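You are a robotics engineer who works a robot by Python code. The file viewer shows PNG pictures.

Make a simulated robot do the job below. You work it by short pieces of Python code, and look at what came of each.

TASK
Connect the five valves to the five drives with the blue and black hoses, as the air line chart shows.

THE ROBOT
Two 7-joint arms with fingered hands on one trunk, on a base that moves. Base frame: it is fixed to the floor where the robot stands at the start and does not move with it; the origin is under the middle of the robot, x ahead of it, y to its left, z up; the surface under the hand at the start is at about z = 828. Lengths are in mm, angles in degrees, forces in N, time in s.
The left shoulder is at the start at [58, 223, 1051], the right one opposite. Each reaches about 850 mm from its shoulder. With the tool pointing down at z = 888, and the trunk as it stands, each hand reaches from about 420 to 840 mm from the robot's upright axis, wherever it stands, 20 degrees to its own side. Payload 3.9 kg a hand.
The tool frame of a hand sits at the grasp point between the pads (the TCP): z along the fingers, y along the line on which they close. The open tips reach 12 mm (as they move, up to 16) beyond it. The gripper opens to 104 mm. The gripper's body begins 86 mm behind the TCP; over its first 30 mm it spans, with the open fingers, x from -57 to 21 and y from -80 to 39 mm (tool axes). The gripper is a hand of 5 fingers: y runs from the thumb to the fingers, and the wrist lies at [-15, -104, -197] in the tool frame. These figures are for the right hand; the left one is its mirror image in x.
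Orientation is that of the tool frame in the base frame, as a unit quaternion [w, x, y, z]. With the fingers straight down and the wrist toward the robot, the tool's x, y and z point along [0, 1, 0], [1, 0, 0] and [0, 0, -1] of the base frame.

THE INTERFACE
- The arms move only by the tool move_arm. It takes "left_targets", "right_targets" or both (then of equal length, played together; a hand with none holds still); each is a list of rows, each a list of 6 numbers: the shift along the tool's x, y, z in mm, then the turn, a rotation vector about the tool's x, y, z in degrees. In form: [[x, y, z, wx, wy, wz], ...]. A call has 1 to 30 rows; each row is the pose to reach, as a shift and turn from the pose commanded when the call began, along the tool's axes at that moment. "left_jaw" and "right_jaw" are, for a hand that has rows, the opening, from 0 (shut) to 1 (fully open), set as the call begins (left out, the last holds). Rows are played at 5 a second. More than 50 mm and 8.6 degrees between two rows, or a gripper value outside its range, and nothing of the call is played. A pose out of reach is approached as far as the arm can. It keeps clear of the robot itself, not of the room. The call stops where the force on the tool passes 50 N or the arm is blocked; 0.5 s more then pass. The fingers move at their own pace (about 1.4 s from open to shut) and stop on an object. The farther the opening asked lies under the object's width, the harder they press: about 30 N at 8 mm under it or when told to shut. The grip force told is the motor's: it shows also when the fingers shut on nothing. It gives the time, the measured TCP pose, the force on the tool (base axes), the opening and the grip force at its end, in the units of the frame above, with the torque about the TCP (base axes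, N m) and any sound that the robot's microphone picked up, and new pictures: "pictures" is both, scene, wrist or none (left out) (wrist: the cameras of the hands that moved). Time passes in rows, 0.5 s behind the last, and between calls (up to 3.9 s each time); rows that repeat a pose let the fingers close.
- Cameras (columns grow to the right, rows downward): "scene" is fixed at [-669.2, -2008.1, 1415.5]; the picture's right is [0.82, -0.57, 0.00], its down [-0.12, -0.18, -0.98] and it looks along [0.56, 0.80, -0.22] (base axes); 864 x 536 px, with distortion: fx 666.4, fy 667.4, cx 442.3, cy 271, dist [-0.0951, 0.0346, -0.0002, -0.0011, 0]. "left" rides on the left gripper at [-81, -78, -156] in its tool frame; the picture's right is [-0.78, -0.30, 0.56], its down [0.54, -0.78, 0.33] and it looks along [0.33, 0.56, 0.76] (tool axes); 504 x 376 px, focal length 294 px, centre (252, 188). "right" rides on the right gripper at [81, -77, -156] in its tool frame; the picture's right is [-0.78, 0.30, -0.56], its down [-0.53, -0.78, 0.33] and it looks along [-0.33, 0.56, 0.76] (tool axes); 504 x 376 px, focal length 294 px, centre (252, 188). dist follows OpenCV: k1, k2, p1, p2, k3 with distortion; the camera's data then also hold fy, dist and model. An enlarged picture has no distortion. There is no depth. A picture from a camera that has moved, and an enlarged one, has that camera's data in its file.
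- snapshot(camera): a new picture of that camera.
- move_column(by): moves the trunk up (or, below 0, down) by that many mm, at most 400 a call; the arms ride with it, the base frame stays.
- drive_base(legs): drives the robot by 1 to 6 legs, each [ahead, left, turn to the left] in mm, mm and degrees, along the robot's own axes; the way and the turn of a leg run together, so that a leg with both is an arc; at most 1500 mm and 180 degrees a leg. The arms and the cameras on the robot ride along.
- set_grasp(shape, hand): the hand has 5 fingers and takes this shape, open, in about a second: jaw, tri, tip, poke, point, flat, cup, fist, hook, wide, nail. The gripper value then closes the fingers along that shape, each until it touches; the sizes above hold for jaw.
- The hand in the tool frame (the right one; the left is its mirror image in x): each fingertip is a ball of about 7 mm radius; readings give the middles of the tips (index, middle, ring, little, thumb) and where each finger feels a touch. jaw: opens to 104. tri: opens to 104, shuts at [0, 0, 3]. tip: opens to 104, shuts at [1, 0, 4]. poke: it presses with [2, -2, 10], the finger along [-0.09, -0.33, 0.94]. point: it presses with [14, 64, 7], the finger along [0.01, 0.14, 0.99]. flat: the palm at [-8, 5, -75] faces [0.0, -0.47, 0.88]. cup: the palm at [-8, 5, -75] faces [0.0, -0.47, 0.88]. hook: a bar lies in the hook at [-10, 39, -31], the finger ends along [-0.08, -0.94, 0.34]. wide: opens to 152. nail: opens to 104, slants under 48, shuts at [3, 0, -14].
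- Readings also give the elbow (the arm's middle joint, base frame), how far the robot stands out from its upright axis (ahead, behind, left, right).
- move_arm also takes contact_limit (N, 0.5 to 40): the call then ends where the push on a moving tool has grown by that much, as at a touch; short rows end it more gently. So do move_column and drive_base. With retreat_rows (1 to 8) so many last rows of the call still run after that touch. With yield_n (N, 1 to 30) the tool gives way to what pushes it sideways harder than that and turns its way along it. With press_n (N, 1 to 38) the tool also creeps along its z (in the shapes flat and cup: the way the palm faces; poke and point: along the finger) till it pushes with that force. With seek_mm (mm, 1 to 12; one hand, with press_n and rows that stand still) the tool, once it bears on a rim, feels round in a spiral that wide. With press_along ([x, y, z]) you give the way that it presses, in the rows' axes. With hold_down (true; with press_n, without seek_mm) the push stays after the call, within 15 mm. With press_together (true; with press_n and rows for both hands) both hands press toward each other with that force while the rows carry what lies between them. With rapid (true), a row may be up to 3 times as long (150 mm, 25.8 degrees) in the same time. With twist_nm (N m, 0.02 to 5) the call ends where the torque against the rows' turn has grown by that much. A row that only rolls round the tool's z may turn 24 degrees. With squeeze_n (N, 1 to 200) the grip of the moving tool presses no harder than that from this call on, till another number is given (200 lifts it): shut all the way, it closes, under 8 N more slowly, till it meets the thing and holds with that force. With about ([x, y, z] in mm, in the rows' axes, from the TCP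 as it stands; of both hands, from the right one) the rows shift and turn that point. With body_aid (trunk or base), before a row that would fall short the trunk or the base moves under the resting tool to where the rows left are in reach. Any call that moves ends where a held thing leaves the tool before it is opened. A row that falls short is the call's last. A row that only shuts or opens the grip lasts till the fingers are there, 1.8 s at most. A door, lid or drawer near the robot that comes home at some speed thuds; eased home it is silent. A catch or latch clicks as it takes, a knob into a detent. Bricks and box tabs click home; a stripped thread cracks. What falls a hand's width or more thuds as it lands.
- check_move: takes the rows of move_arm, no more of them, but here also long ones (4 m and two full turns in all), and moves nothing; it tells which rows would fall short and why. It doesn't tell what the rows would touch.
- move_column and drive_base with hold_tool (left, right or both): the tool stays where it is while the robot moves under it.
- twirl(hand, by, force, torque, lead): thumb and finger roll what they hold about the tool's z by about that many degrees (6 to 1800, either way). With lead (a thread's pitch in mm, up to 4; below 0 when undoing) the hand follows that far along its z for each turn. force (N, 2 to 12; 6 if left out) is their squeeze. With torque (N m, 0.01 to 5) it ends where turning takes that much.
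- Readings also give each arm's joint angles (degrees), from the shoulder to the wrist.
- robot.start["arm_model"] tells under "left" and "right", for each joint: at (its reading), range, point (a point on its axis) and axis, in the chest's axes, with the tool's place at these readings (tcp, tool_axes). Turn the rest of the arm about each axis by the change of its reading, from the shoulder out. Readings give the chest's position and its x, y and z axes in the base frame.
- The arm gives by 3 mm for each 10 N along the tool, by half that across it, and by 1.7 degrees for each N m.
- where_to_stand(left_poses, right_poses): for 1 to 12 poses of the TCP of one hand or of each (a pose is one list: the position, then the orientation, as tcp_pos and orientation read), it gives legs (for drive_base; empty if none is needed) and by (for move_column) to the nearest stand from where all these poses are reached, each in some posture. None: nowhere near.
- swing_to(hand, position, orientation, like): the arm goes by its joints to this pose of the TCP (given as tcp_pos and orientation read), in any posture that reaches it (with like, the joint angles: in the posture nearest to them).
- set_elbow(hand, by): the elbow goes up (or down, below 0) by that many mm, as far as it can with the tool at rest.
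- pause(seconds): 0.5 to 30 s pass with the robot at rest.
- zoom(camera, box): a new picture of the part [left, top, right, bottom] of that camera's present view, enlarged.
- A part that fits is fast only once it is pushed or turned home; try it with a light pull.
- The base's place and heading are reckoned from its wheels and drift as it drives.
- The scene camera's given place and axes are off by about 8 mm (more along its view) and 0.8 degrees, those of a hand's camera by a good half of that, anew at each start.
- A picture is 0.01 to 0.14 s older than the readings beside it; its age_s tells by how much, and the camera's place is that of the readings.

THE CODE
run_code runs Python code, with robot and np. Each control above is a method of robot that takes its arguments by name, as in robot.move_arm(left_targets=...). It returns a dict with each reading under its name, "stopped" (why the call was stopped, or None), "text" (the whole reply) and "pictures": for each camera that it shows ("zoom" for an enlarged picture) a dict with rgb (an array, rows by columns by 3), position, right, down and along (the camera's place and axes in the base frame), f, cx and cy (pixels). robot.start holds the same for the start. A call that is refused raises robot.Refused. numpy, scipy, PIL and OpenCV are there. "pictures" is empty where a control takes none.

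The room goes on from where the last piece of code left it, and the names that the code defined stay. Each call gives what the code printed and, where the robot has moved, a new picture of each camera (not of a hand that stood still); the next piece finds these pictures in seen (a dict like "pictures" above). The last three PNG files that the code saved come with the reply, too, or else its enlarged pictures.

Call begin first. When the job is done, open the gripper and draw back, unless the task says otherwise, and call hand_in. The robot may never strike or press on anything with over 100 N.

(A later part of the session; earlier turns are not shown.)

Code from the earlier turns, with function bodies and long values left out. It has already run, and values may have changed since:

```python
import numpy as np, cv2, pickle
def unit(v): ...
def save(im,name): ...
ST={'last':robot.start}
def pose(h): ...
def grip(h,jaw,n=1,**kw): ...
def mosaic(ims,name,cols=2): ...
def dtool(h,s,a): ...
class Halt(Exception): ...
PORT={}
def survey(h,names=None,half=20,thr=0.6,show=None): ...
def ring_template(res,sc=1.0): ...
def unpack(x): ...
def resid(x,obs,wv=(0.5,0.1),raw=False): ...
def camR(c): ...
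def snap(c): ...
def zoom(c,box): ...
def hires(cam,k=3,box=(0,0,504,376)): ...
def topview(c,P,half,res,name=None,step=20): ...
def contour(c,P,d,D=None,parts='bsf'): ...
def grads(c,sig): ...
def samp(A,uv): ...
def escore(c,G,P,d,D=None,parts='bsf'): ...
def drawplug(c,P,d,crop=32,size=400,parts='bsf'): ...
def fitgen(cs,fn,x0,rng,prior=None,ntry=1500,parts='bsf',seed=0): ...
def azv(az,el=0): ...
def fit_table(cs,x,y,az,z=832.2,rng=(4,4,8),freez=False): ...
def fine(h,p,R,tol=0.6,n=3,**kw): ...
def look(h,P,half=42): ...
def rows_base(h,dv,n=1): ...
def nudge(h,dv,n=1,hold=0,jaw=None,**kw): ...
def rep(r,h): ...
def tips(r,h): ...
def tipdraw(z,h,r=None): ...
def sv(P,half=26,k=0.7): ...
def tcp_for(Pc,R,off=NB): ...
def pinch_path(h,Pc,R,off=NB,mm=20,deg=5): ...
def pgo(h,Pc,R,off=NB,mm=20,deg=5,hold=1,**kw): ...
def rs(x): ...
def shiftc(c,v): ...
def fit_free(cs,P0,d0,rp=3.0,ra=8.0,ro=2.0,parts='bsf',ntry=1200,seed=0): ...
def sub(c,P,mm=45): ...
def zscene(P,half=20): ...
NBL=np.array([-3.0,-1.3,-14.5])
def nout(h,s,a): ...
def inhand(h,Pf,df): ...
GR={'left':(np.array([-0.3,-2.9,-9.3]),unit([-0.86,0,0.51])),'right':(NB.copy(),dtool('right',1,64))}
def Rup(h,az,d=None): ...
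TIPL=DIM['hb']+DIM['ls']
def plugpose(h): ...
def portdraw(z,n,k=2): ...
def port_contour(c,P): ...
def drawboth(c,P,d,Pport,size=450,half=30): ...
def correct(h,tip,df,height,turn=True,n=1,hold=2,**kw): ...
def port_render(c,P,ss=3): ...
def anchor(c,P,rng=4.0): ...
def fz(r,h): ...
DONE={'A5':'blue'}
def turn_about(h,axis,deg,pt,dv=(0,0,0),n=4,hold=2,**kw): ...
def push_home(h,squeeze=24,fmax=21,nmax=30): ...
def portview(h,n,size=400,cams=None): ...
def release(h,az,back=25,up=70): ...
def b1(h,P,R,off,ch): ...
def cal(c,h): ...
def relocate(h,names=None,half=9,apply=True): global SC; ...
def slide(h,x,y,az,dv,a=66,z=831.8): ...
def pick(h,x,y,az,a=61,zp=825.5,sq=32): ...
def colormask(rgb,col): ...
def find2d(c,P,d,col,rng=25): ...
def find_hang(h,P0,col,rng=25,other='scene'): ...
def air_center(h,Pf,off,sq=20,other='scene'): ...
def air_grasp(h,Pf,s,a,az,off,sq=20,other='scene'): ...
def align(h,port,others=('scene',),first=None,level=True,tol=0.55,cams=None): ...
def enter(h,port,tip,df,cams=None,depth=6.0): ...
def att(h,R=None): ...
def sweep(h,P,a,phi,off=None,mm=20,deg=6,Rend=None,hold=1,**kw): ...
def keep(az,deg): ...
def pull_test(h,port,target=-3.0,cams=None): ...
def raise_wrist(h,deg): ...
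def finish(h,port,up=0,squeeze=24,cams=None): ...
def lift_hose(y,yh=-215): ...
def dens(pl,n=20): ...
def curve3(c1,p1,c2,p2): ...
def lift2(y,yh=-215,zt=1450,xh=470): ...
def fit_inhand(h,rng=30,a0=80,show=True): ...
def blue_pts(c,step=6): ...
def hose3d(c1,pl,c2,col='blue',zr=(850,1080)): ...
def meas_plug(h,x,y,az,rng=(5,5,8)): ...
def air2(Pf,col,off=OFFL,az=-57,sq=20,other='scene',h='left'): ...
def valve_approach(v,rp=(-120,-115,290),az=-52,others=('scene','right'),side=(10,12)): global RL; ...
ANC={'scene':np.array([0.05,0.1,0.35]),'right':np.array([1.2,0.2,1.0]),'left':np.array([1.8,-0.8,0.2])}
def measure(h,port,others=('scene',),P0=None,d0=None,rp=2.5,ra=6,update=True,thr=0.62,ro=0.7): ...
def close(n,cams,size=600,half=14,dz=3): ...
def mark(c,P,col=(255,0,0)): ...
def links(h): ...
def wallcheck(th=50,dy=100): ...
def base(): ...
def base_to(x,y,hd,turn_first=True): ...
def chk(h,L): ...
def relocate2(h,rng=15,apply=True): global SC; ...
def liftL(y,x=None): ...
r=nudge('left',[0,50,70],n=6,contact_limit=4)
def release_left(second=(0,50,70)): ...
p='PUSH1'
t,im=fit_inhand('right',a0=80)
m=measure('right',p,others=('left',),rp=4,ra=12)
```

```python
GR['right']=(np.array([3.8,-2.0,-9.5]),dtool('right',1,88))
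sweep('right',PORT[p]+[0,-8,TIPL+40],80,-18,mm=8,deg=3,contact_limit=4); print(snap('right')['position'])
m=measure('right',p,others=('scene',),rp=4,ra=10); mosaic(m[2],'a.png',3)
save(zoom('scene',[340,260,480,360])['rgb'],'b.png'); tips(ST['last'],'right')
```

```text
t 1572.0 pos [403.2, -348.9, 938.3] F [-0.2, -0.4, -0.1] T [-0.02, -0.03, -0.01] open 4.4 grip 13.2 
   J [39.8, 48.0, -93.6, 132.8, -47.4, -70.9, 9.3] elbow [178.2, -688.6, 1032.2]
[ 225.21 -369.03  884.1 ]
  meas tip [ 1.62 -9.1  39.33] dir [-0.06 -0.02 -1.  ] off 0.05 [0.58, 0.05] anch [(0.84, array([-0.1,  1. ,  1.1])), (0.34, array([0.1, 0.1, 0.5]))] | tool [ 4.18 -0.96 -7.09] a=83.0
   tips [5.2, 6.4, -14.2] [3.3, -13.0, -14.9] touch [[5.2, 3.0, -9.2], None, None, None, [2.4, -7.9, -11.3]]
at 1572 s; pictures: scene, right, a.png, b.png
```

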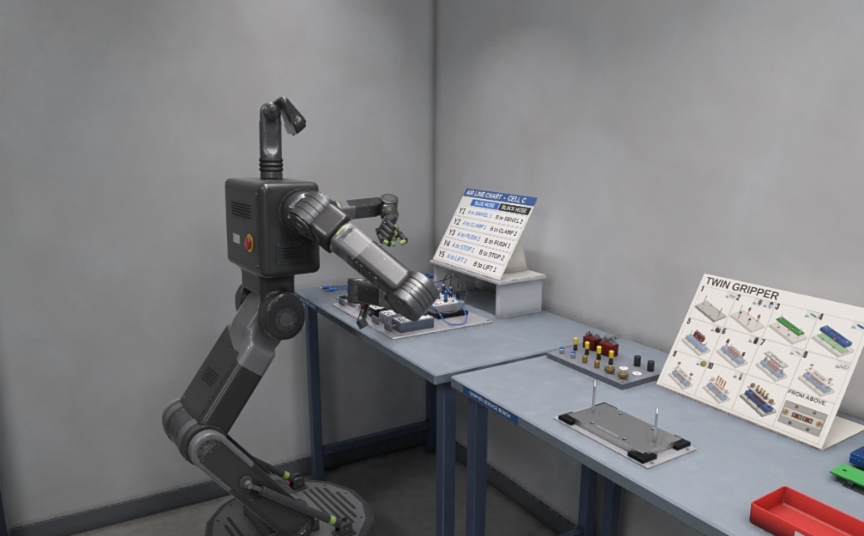

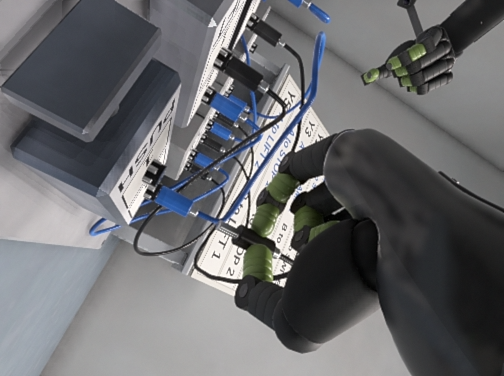

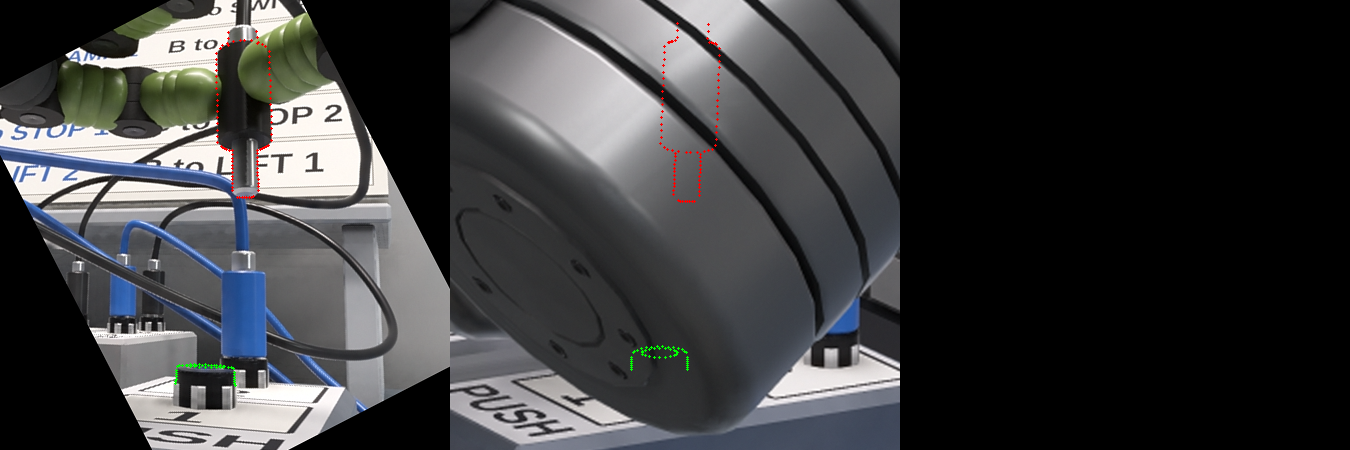

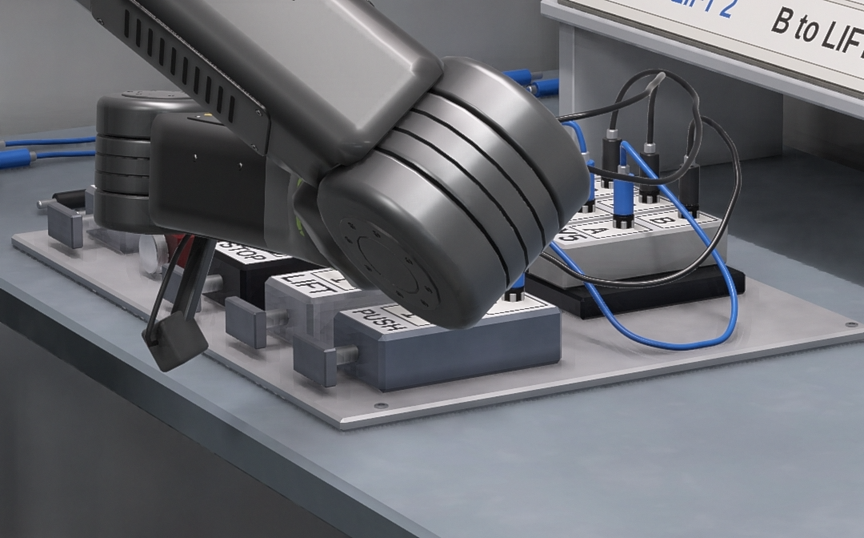

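```python
import inspect
r=robot.pause(seconds=0.5); rep(r,'right'); print(r['text'][:1800])
print(pose('right'), GR['right'])
ims=[snap(k)['rgb'] for k in ('scene','left','right')]
mosaic(ims,'a.png') if 'mosaic' in globals() else None
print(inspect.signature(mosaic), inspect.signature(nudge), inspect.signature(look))
```

```text
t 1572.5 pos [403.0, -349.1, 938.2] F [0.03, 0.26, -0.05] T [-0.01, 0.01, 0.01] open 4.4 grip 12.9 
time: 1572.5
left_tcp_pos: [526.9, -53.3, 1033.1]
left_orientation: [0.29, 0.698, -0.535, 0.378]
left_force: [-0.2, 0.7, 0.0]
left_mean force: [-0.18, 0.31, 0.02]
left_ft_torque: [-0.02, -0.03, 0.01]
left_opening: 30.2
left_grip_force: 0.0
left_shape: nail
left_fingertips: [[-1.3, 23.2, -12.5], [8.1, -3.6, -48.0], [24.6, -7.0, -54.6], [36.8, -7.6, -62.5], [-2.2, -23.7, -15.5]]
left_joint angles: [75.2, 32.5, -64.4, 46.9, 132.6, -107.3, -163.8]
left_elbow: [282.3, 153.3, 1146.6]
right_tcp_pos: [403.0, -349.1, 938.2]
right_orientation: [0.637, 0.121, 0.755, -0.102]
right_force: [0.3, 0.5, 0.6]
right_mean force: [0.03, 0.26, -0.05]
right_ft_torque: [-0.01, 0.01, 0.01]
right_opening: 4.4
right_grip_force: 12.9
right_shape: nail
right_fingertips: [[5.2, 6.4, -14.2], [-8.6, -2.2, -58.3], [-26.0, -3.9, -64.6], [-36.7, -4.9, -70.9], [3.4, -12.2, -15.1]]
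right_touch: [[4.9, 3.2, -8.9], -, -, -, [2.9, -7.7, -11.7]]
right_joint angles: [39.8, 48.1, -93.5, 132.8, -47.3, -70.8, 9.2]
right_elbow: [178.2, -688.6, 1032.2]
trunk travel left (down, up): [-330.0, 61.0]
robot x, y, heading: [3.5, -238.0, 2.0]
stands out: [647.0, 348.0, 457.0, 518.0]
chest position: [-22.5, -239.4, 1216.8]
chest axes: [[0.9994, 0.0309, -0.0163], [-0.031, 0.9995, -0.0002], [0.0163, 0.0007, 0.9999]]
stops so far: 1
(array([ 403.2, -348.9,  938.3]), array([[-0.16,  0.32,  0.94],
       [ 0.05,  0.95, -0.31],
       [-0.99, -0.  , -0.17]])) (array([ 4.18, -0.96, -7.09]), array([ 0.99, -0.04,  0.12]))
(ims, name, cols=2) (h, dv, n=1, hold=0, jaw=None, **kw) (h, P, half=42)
at 1572 s; pictures: scene, a.png
```

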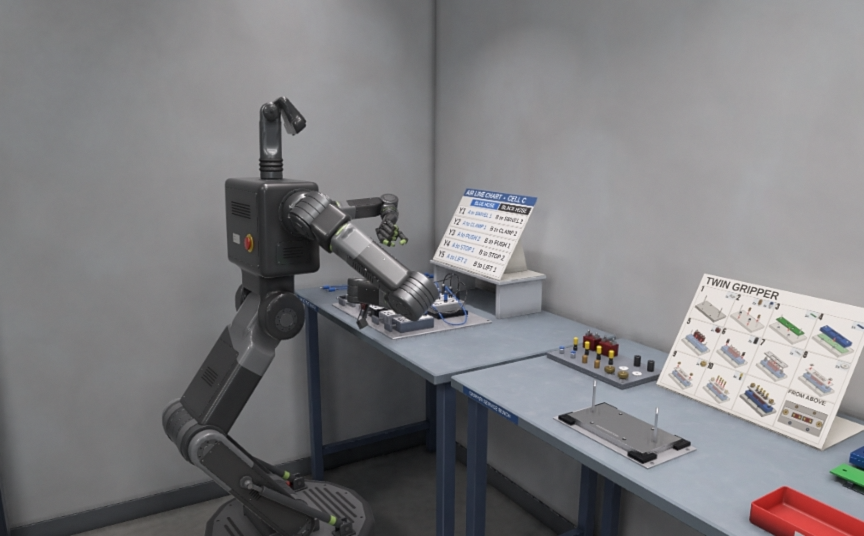

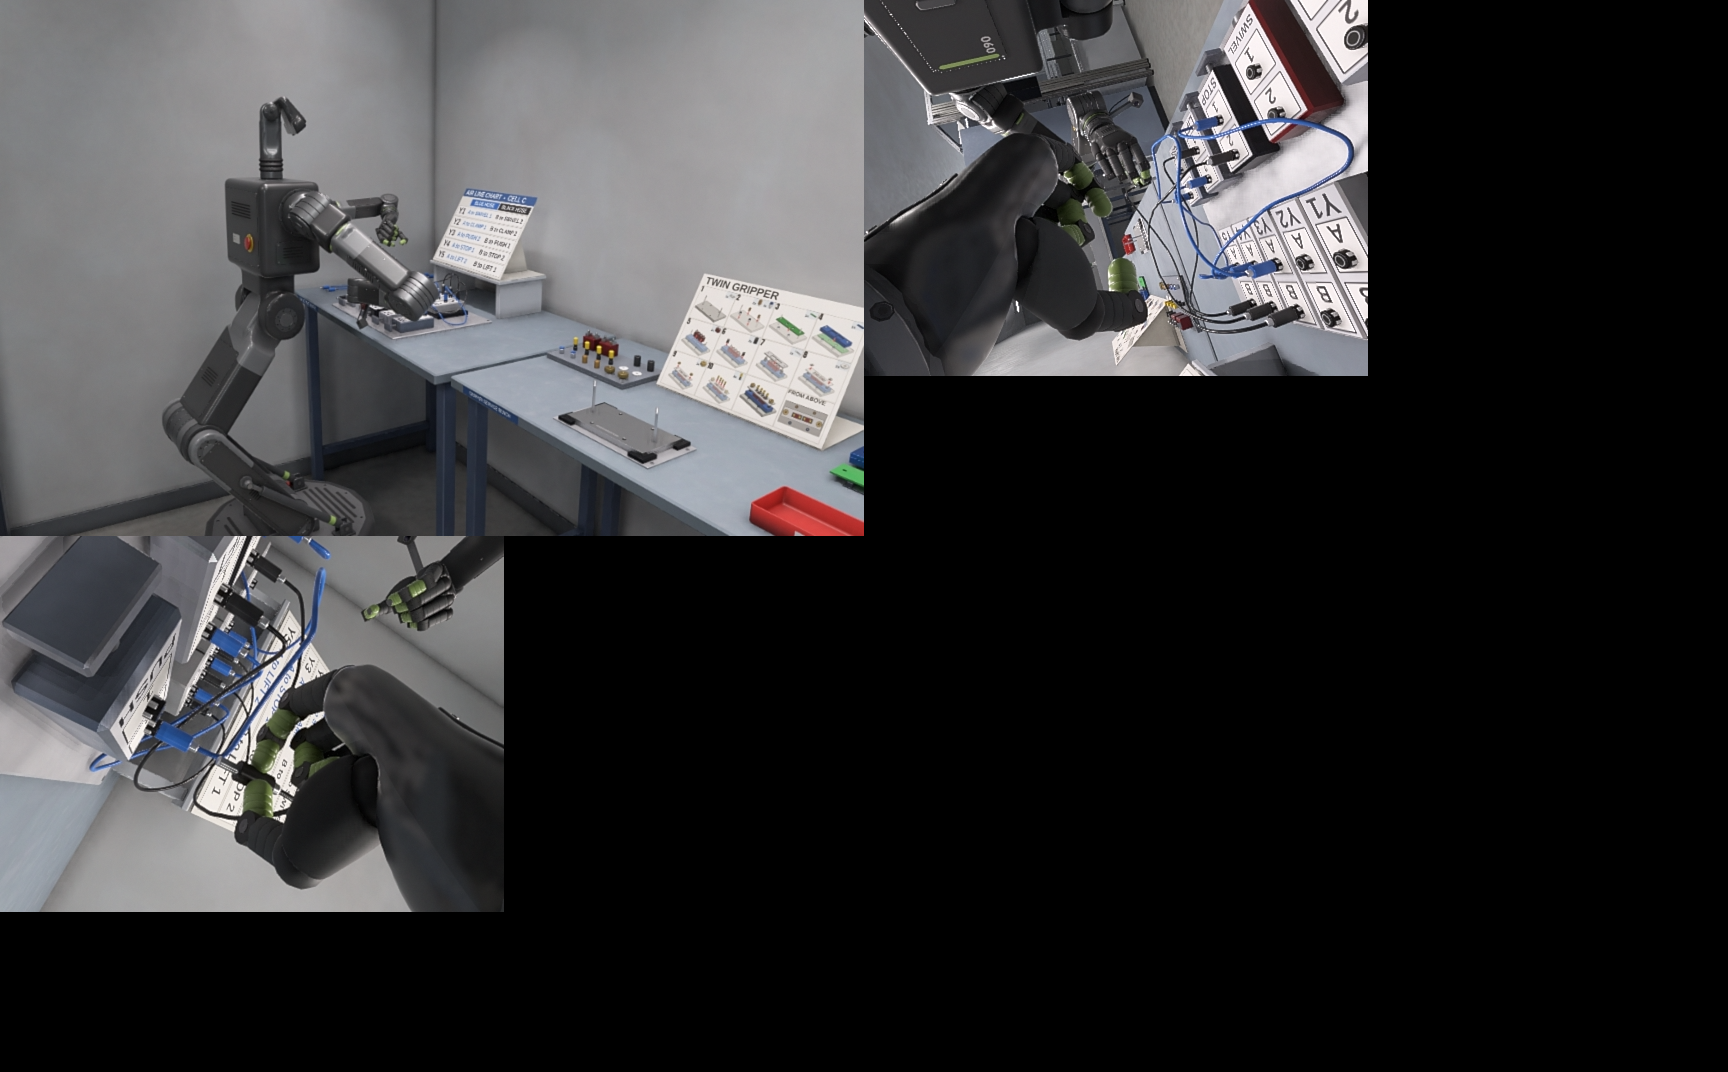

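```python
p='PUSH1'
r=robot.set_elbow(hand='right',by=90); rep(r,'right'); print(r['right_elbow'], r['right_joint angles'])
print(TIPL, plugpose('right'))
ims=[zscene(PORT[p]+[0,0,30],50)['rgb'], look('left',PORT[p]+[0,0,30],42)['rgb'], look('right',PORT[p]+[0,0,30],70)['rgb']]
mosaic(ims,'a.png',cols=2)
```

```text
t 1574.1 pos [403.0, -348.5, 937.8] F [0.2, 0.0, -0.1] T [-0.03, 0.03, -0.02] open 4.2 grip 13.6 
[286.3, -634.6, 1121.9] [73.8, 36.9, -132.1, 132.5, -40.6, -91.3, 30.6]
24.95 (array([ 395.59, -347.39,  935.39]), array([-0.06, -0.02, -1.  ]))
at 1574 s; pictures: scene, a.png
```

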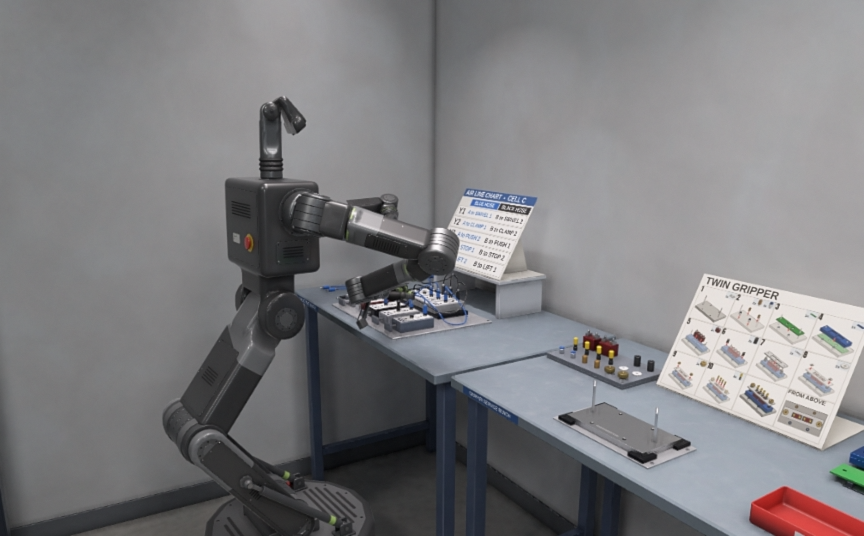

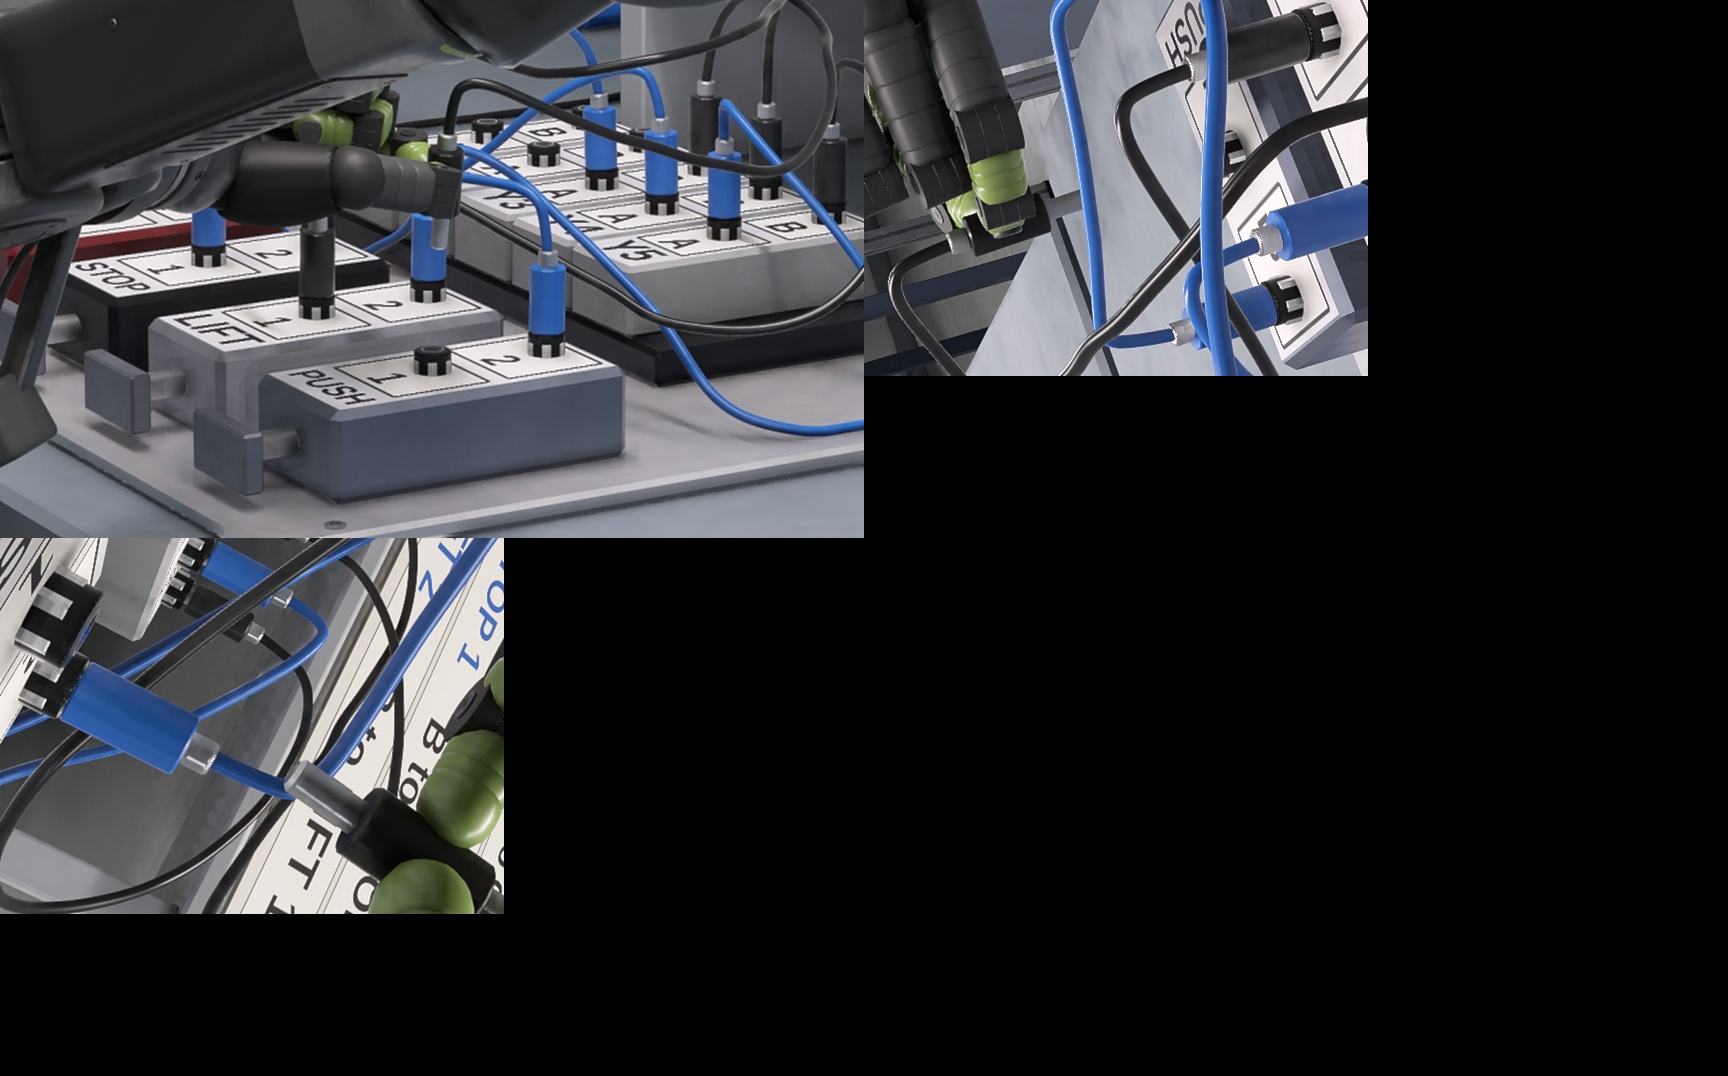

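```python
r=sweep('right',PORT[p]+[2,0,TIPL+12],80,-18,off=GR['right'][0],contact_limit=4); rep(r,'right')
m=measure('right',p,others=('scene','left'))
mosaic(list(m[2])+close(p,('scene','right','left'),size=560,half=22,dz=10),'a.png',cols=3)
```

```text
t 1575.7 pos [401.1, -340.9, 910.7] F [-0.4, -0.6, -0.2] T [0.02, -0.03, 0.01] open 4.0 grip 13.2 
   J [65.0, 38.1, -126.4, 127.8, -45.1, -87.2, 28.9] elbow [265.9, -644.7, 1093.6]
t 1575.7 pos [401.1, -340.9, 910.7] F [-0.4, -0.6, -0.2] T [0.02, -0.03, 0.01] open 4.0 grip 13.2 
  meas tip [-4.29  0.88 10.44] dir [-0.08  0.08 -0.99] off 0.45 [0.39, 0.19, 0.41] anch [(0.72, array([-0.3,  1.2,  1.7])), (0.87, array([-0. ,  0.2,  0.5])), (0.32, array([0., 0., 0.]))] | tool [ 5.57 -2.43 -9.97] a=85.8
at 1576 s; pictures: scene, right, a.png
```

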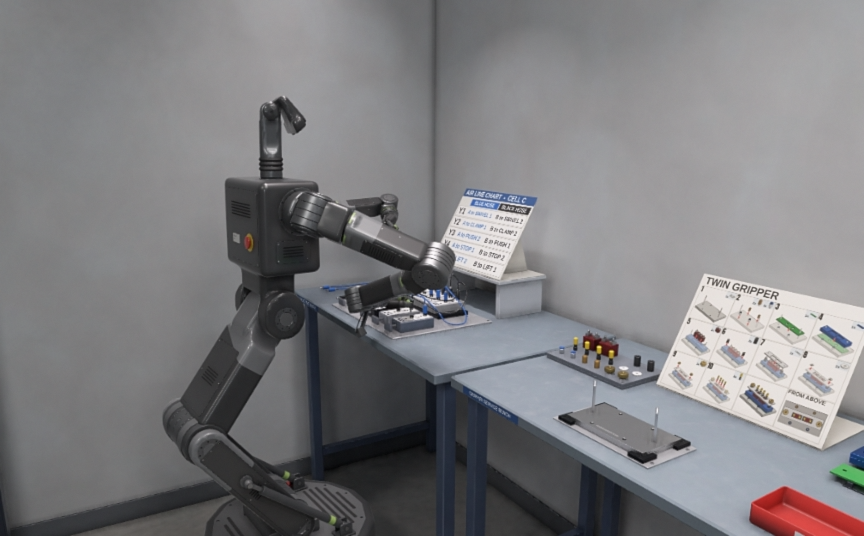

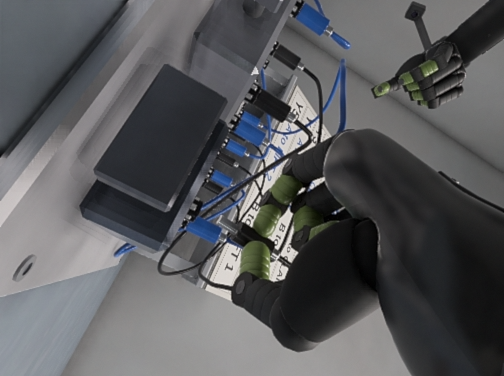

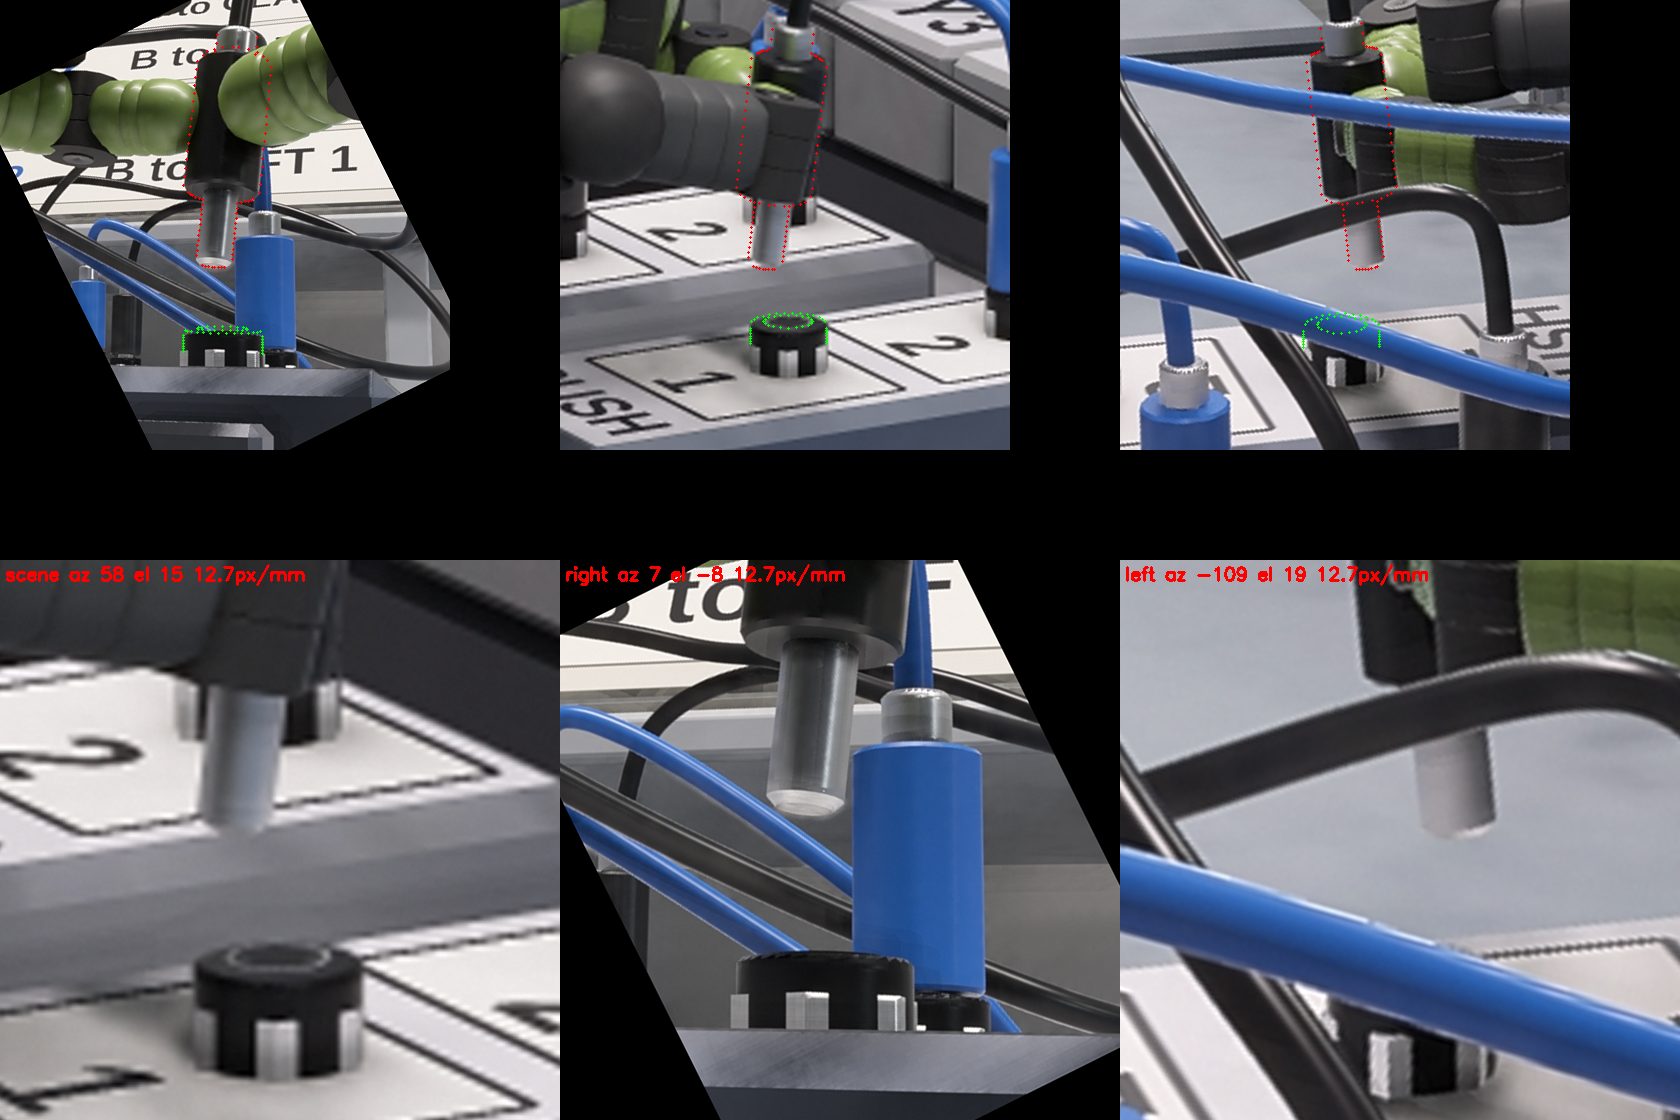

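```python
lv=keep(-18,3.0)
r=correct('right',m[0],unit(lv(m[1])),3.5,turn=True,n=2,contact_limit=4); rep(r,'right')
m=measure('right',p,others=('scene',))
mosaic(list(m[2])+close(p,('scene','right','left'),size=560,half=14,dz=4),'a.png',cols=3)
```

```text
t 1576.9 pos [405.0, -339.6, 904.1] F [0.01, 0.27, 0.04] T [0.01, -0.02, -0.03] open 4.3 grip 13.7 
  meas tip [-1.48 -1.08  3.06] dir [-0.18 -0.04 -0.98] off 0.12 [0.44, 0.33] anch [(0.15, array([-0.3,  1.2,  1.7])), (0.9, array([-0. ,  0.2,  0.5]))] | tool [ 6.   -1.95 -8.74] a=92.3
at 1577 s; pictures: scene, right, a.png
```

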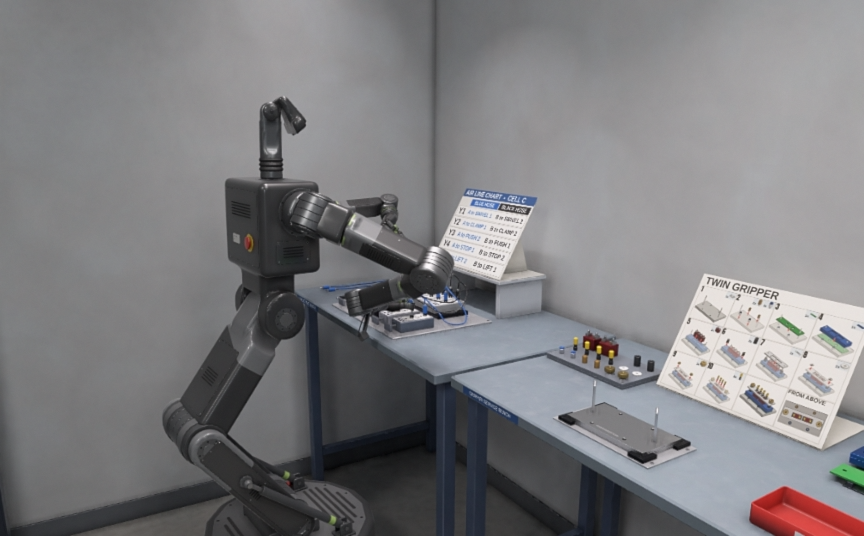

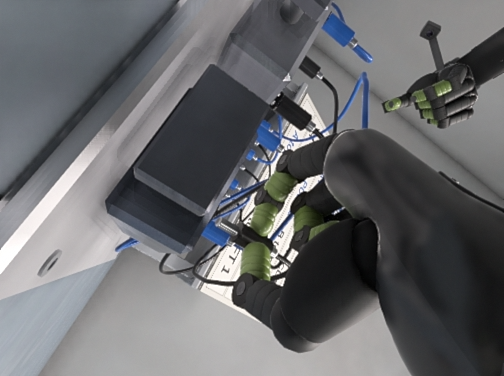

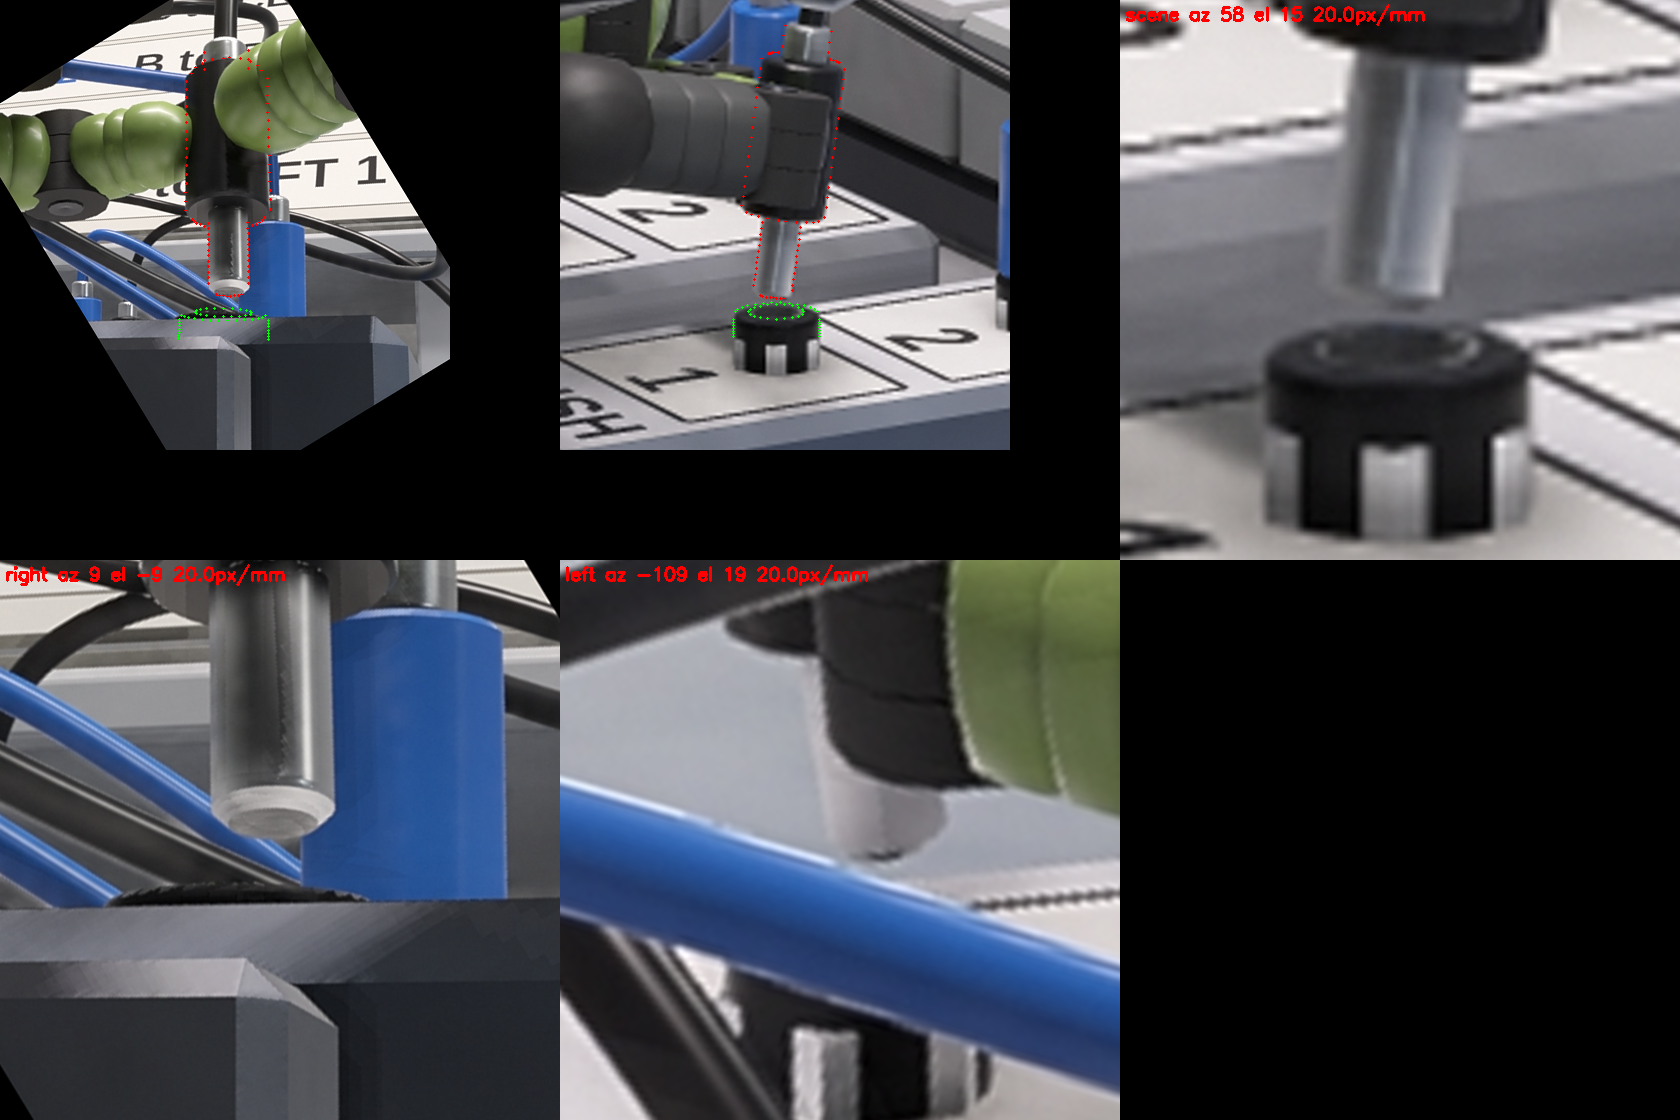

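```python
tip=np.array([-1.85,-1.9,3.0]); df=unit([-0.11,-0.02,-1])
pp,R=pose('right'); Pf=PORT[p]+tip-TIPL*df+ANC['right']; GR['right']=(R.T@(Pf-pp),R.T@df); print(GR['right'])
r=correct('right',tip,unit(keep(-18,4.5)(df)),2.2,turn=True,n=2,contact_limit=4); rep(r,'right')
print(snap('right')['position'], pose('right'))
mosaic(close(p,('scene','right','left'),size=560,half=14,dz=4)+[zscene([250,-360,850],50)['rgb']],'a.png',cols=3)
```

```text
(array([  6.09,  -3.84, -10.43]), array([1.  , 0.  , 0.02]))
t 1577.9 pos [406.5, -339.3, 904.0] F [-0.25, 0.58, -0.19] T [0.03, -0.02, -0.01] open 4.3 grip 13.7 
[ 230.52 -362.03  839.12] (array([ 406.5, -339.3,  904. ]), array([[-0.1 ,  0.31,  0.95],
       [ 0.03,  0.95, -0.31],
       [-0.99,  0.  , -0.1 ]]))
at 1578 s; pictures: scene, right
```

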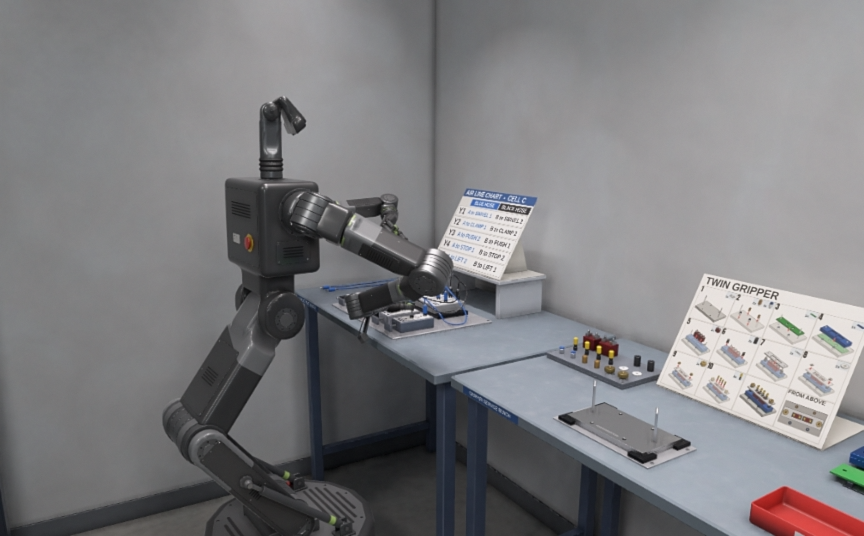

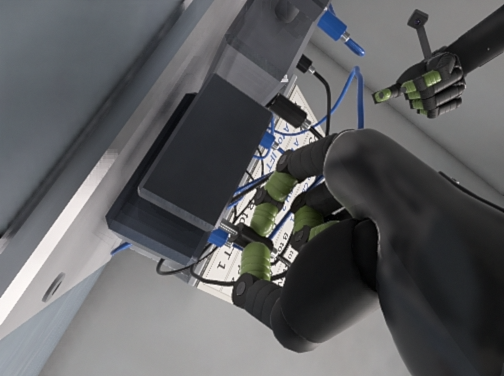

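```python
mosaic(close(p,('scene','right','left'),size=560,half=14,dz=4)+[cv2.resize(zscene([250,-360,850],50)['rgb'],(560,348))],'a.png',cols=3)
```

```text
at 1578 s; pictures: a.png
```

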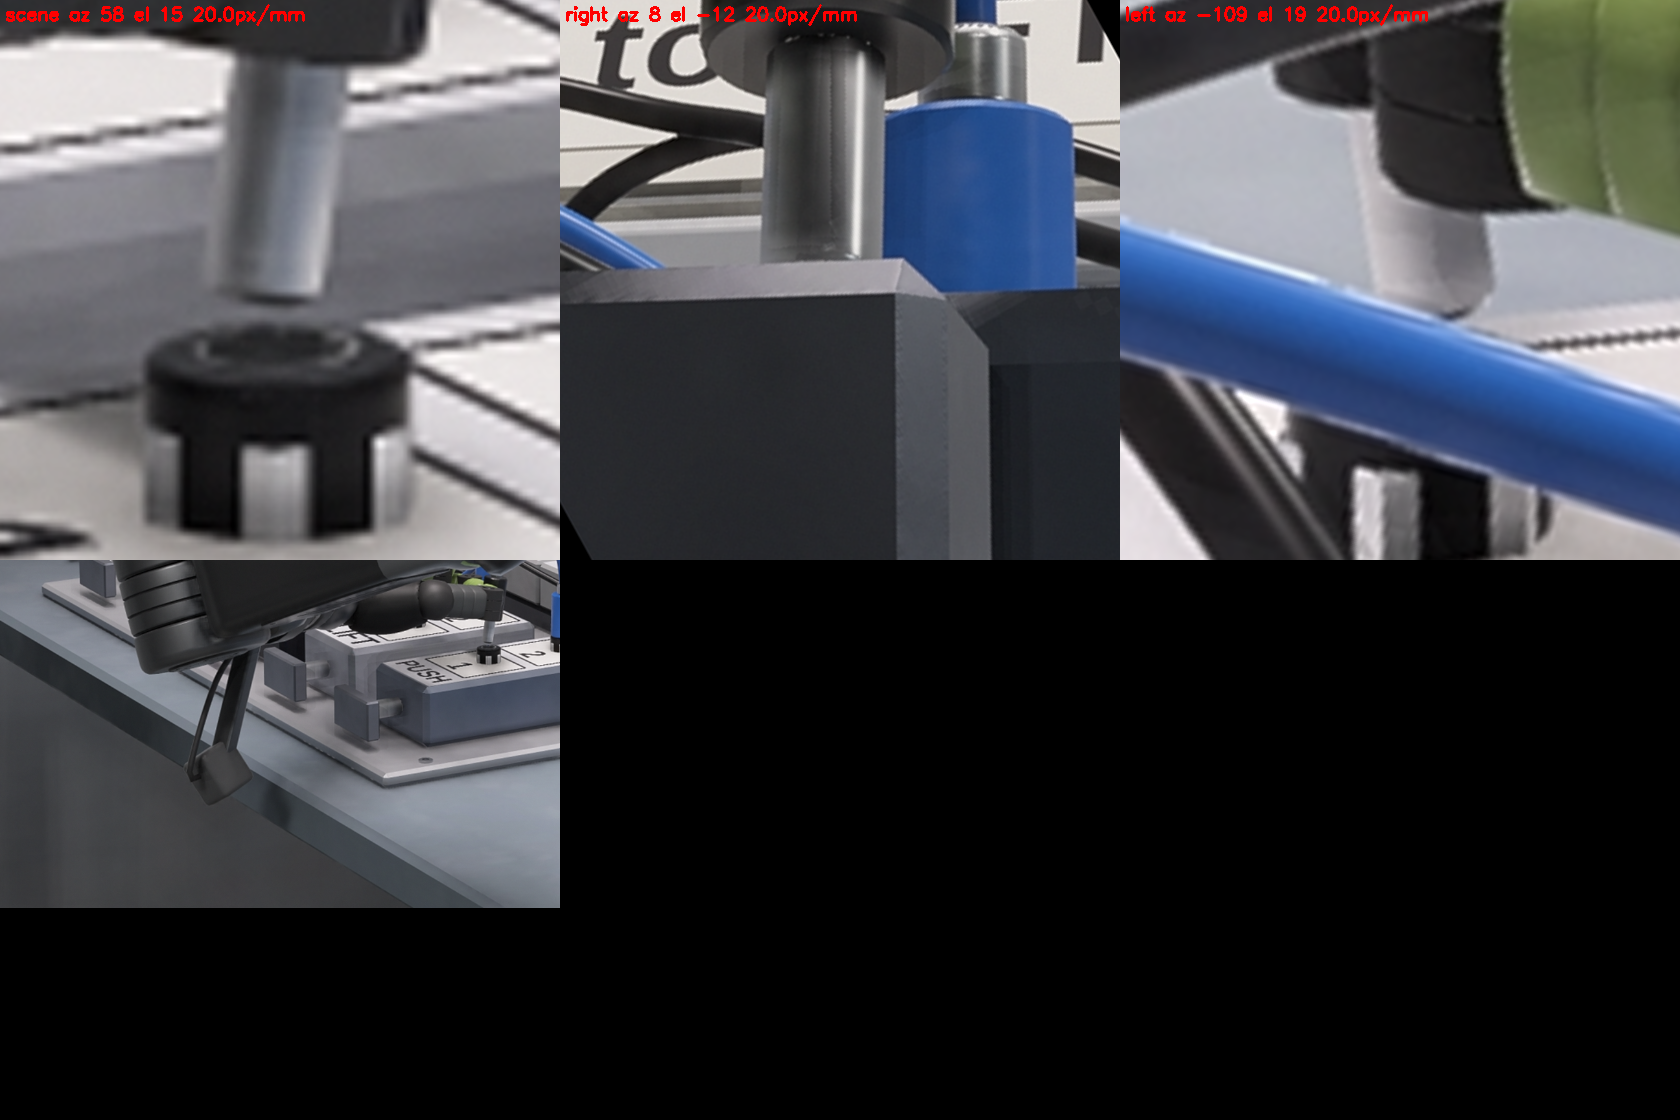

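```python
r=nudge('right',[1.6,1.2,-1.0],n=2,hold=2,contact_limit=3); rep(r,'right')
mosaic(close(p,('scene','right','left'),size=560,half=14,dz=4),'a.png',cols=3)
```

```text
t 1578.9 pos [407.9, -337.5, 901.9] F [-0.31, 0.21, 0.28] T [0.01, 0.04, 0.0] open 4.3 grip 14.1
at 1579 s; pictures: scene, a.png
```

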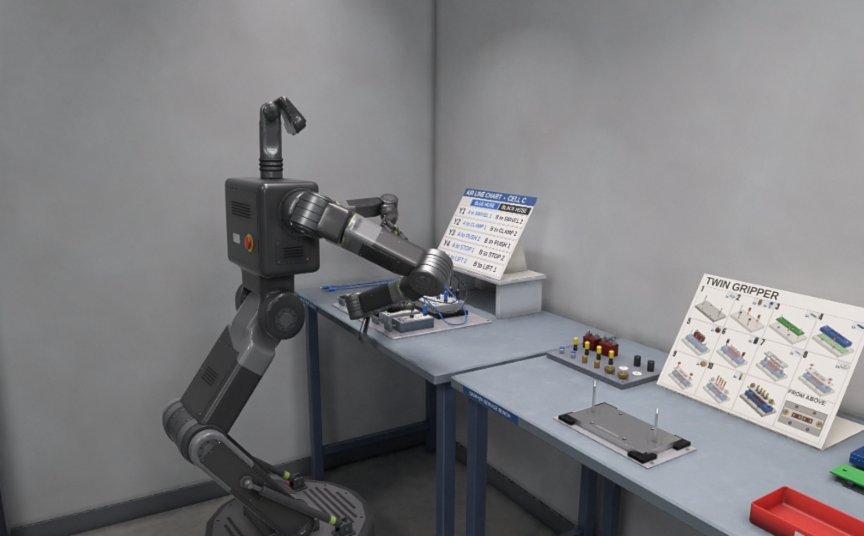

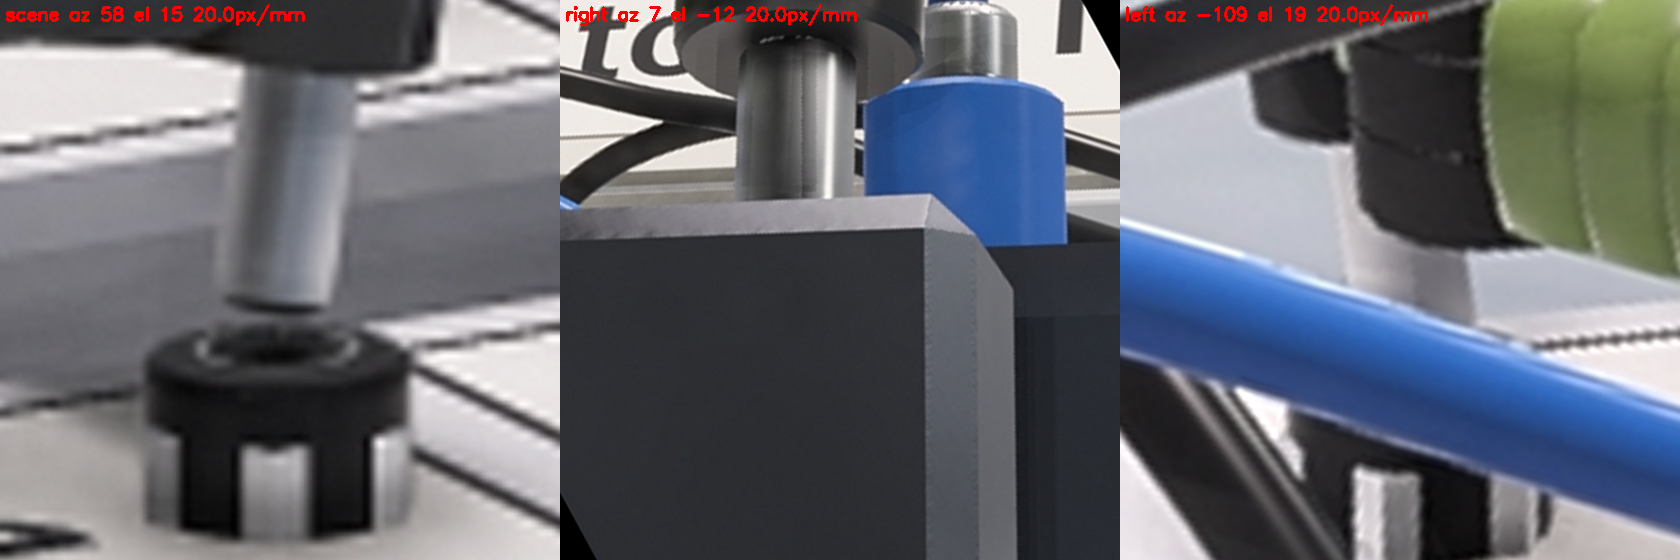

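```python
r=enter('right',p,np.array([0.0,0.1,1.8]),unit([-0.09,0,-1]),cams=('scene','left'))
```

```text
enter 0.2:-0.5,0.0,0.7 | 2.2:-1.4,-1.7,2.4 | 4.2:-0.3,-2.3,5.3
   tips [3.9, 6.9, -13.2] [3.3, -13.6, -14.9] touch [[0.3, 3.6, -8.5], None, None, None, [1.3, -8.1, -9.3]]
at 1581 s; pictures: scene, right, 2835_zoom.png, 2837_zoom.png
```

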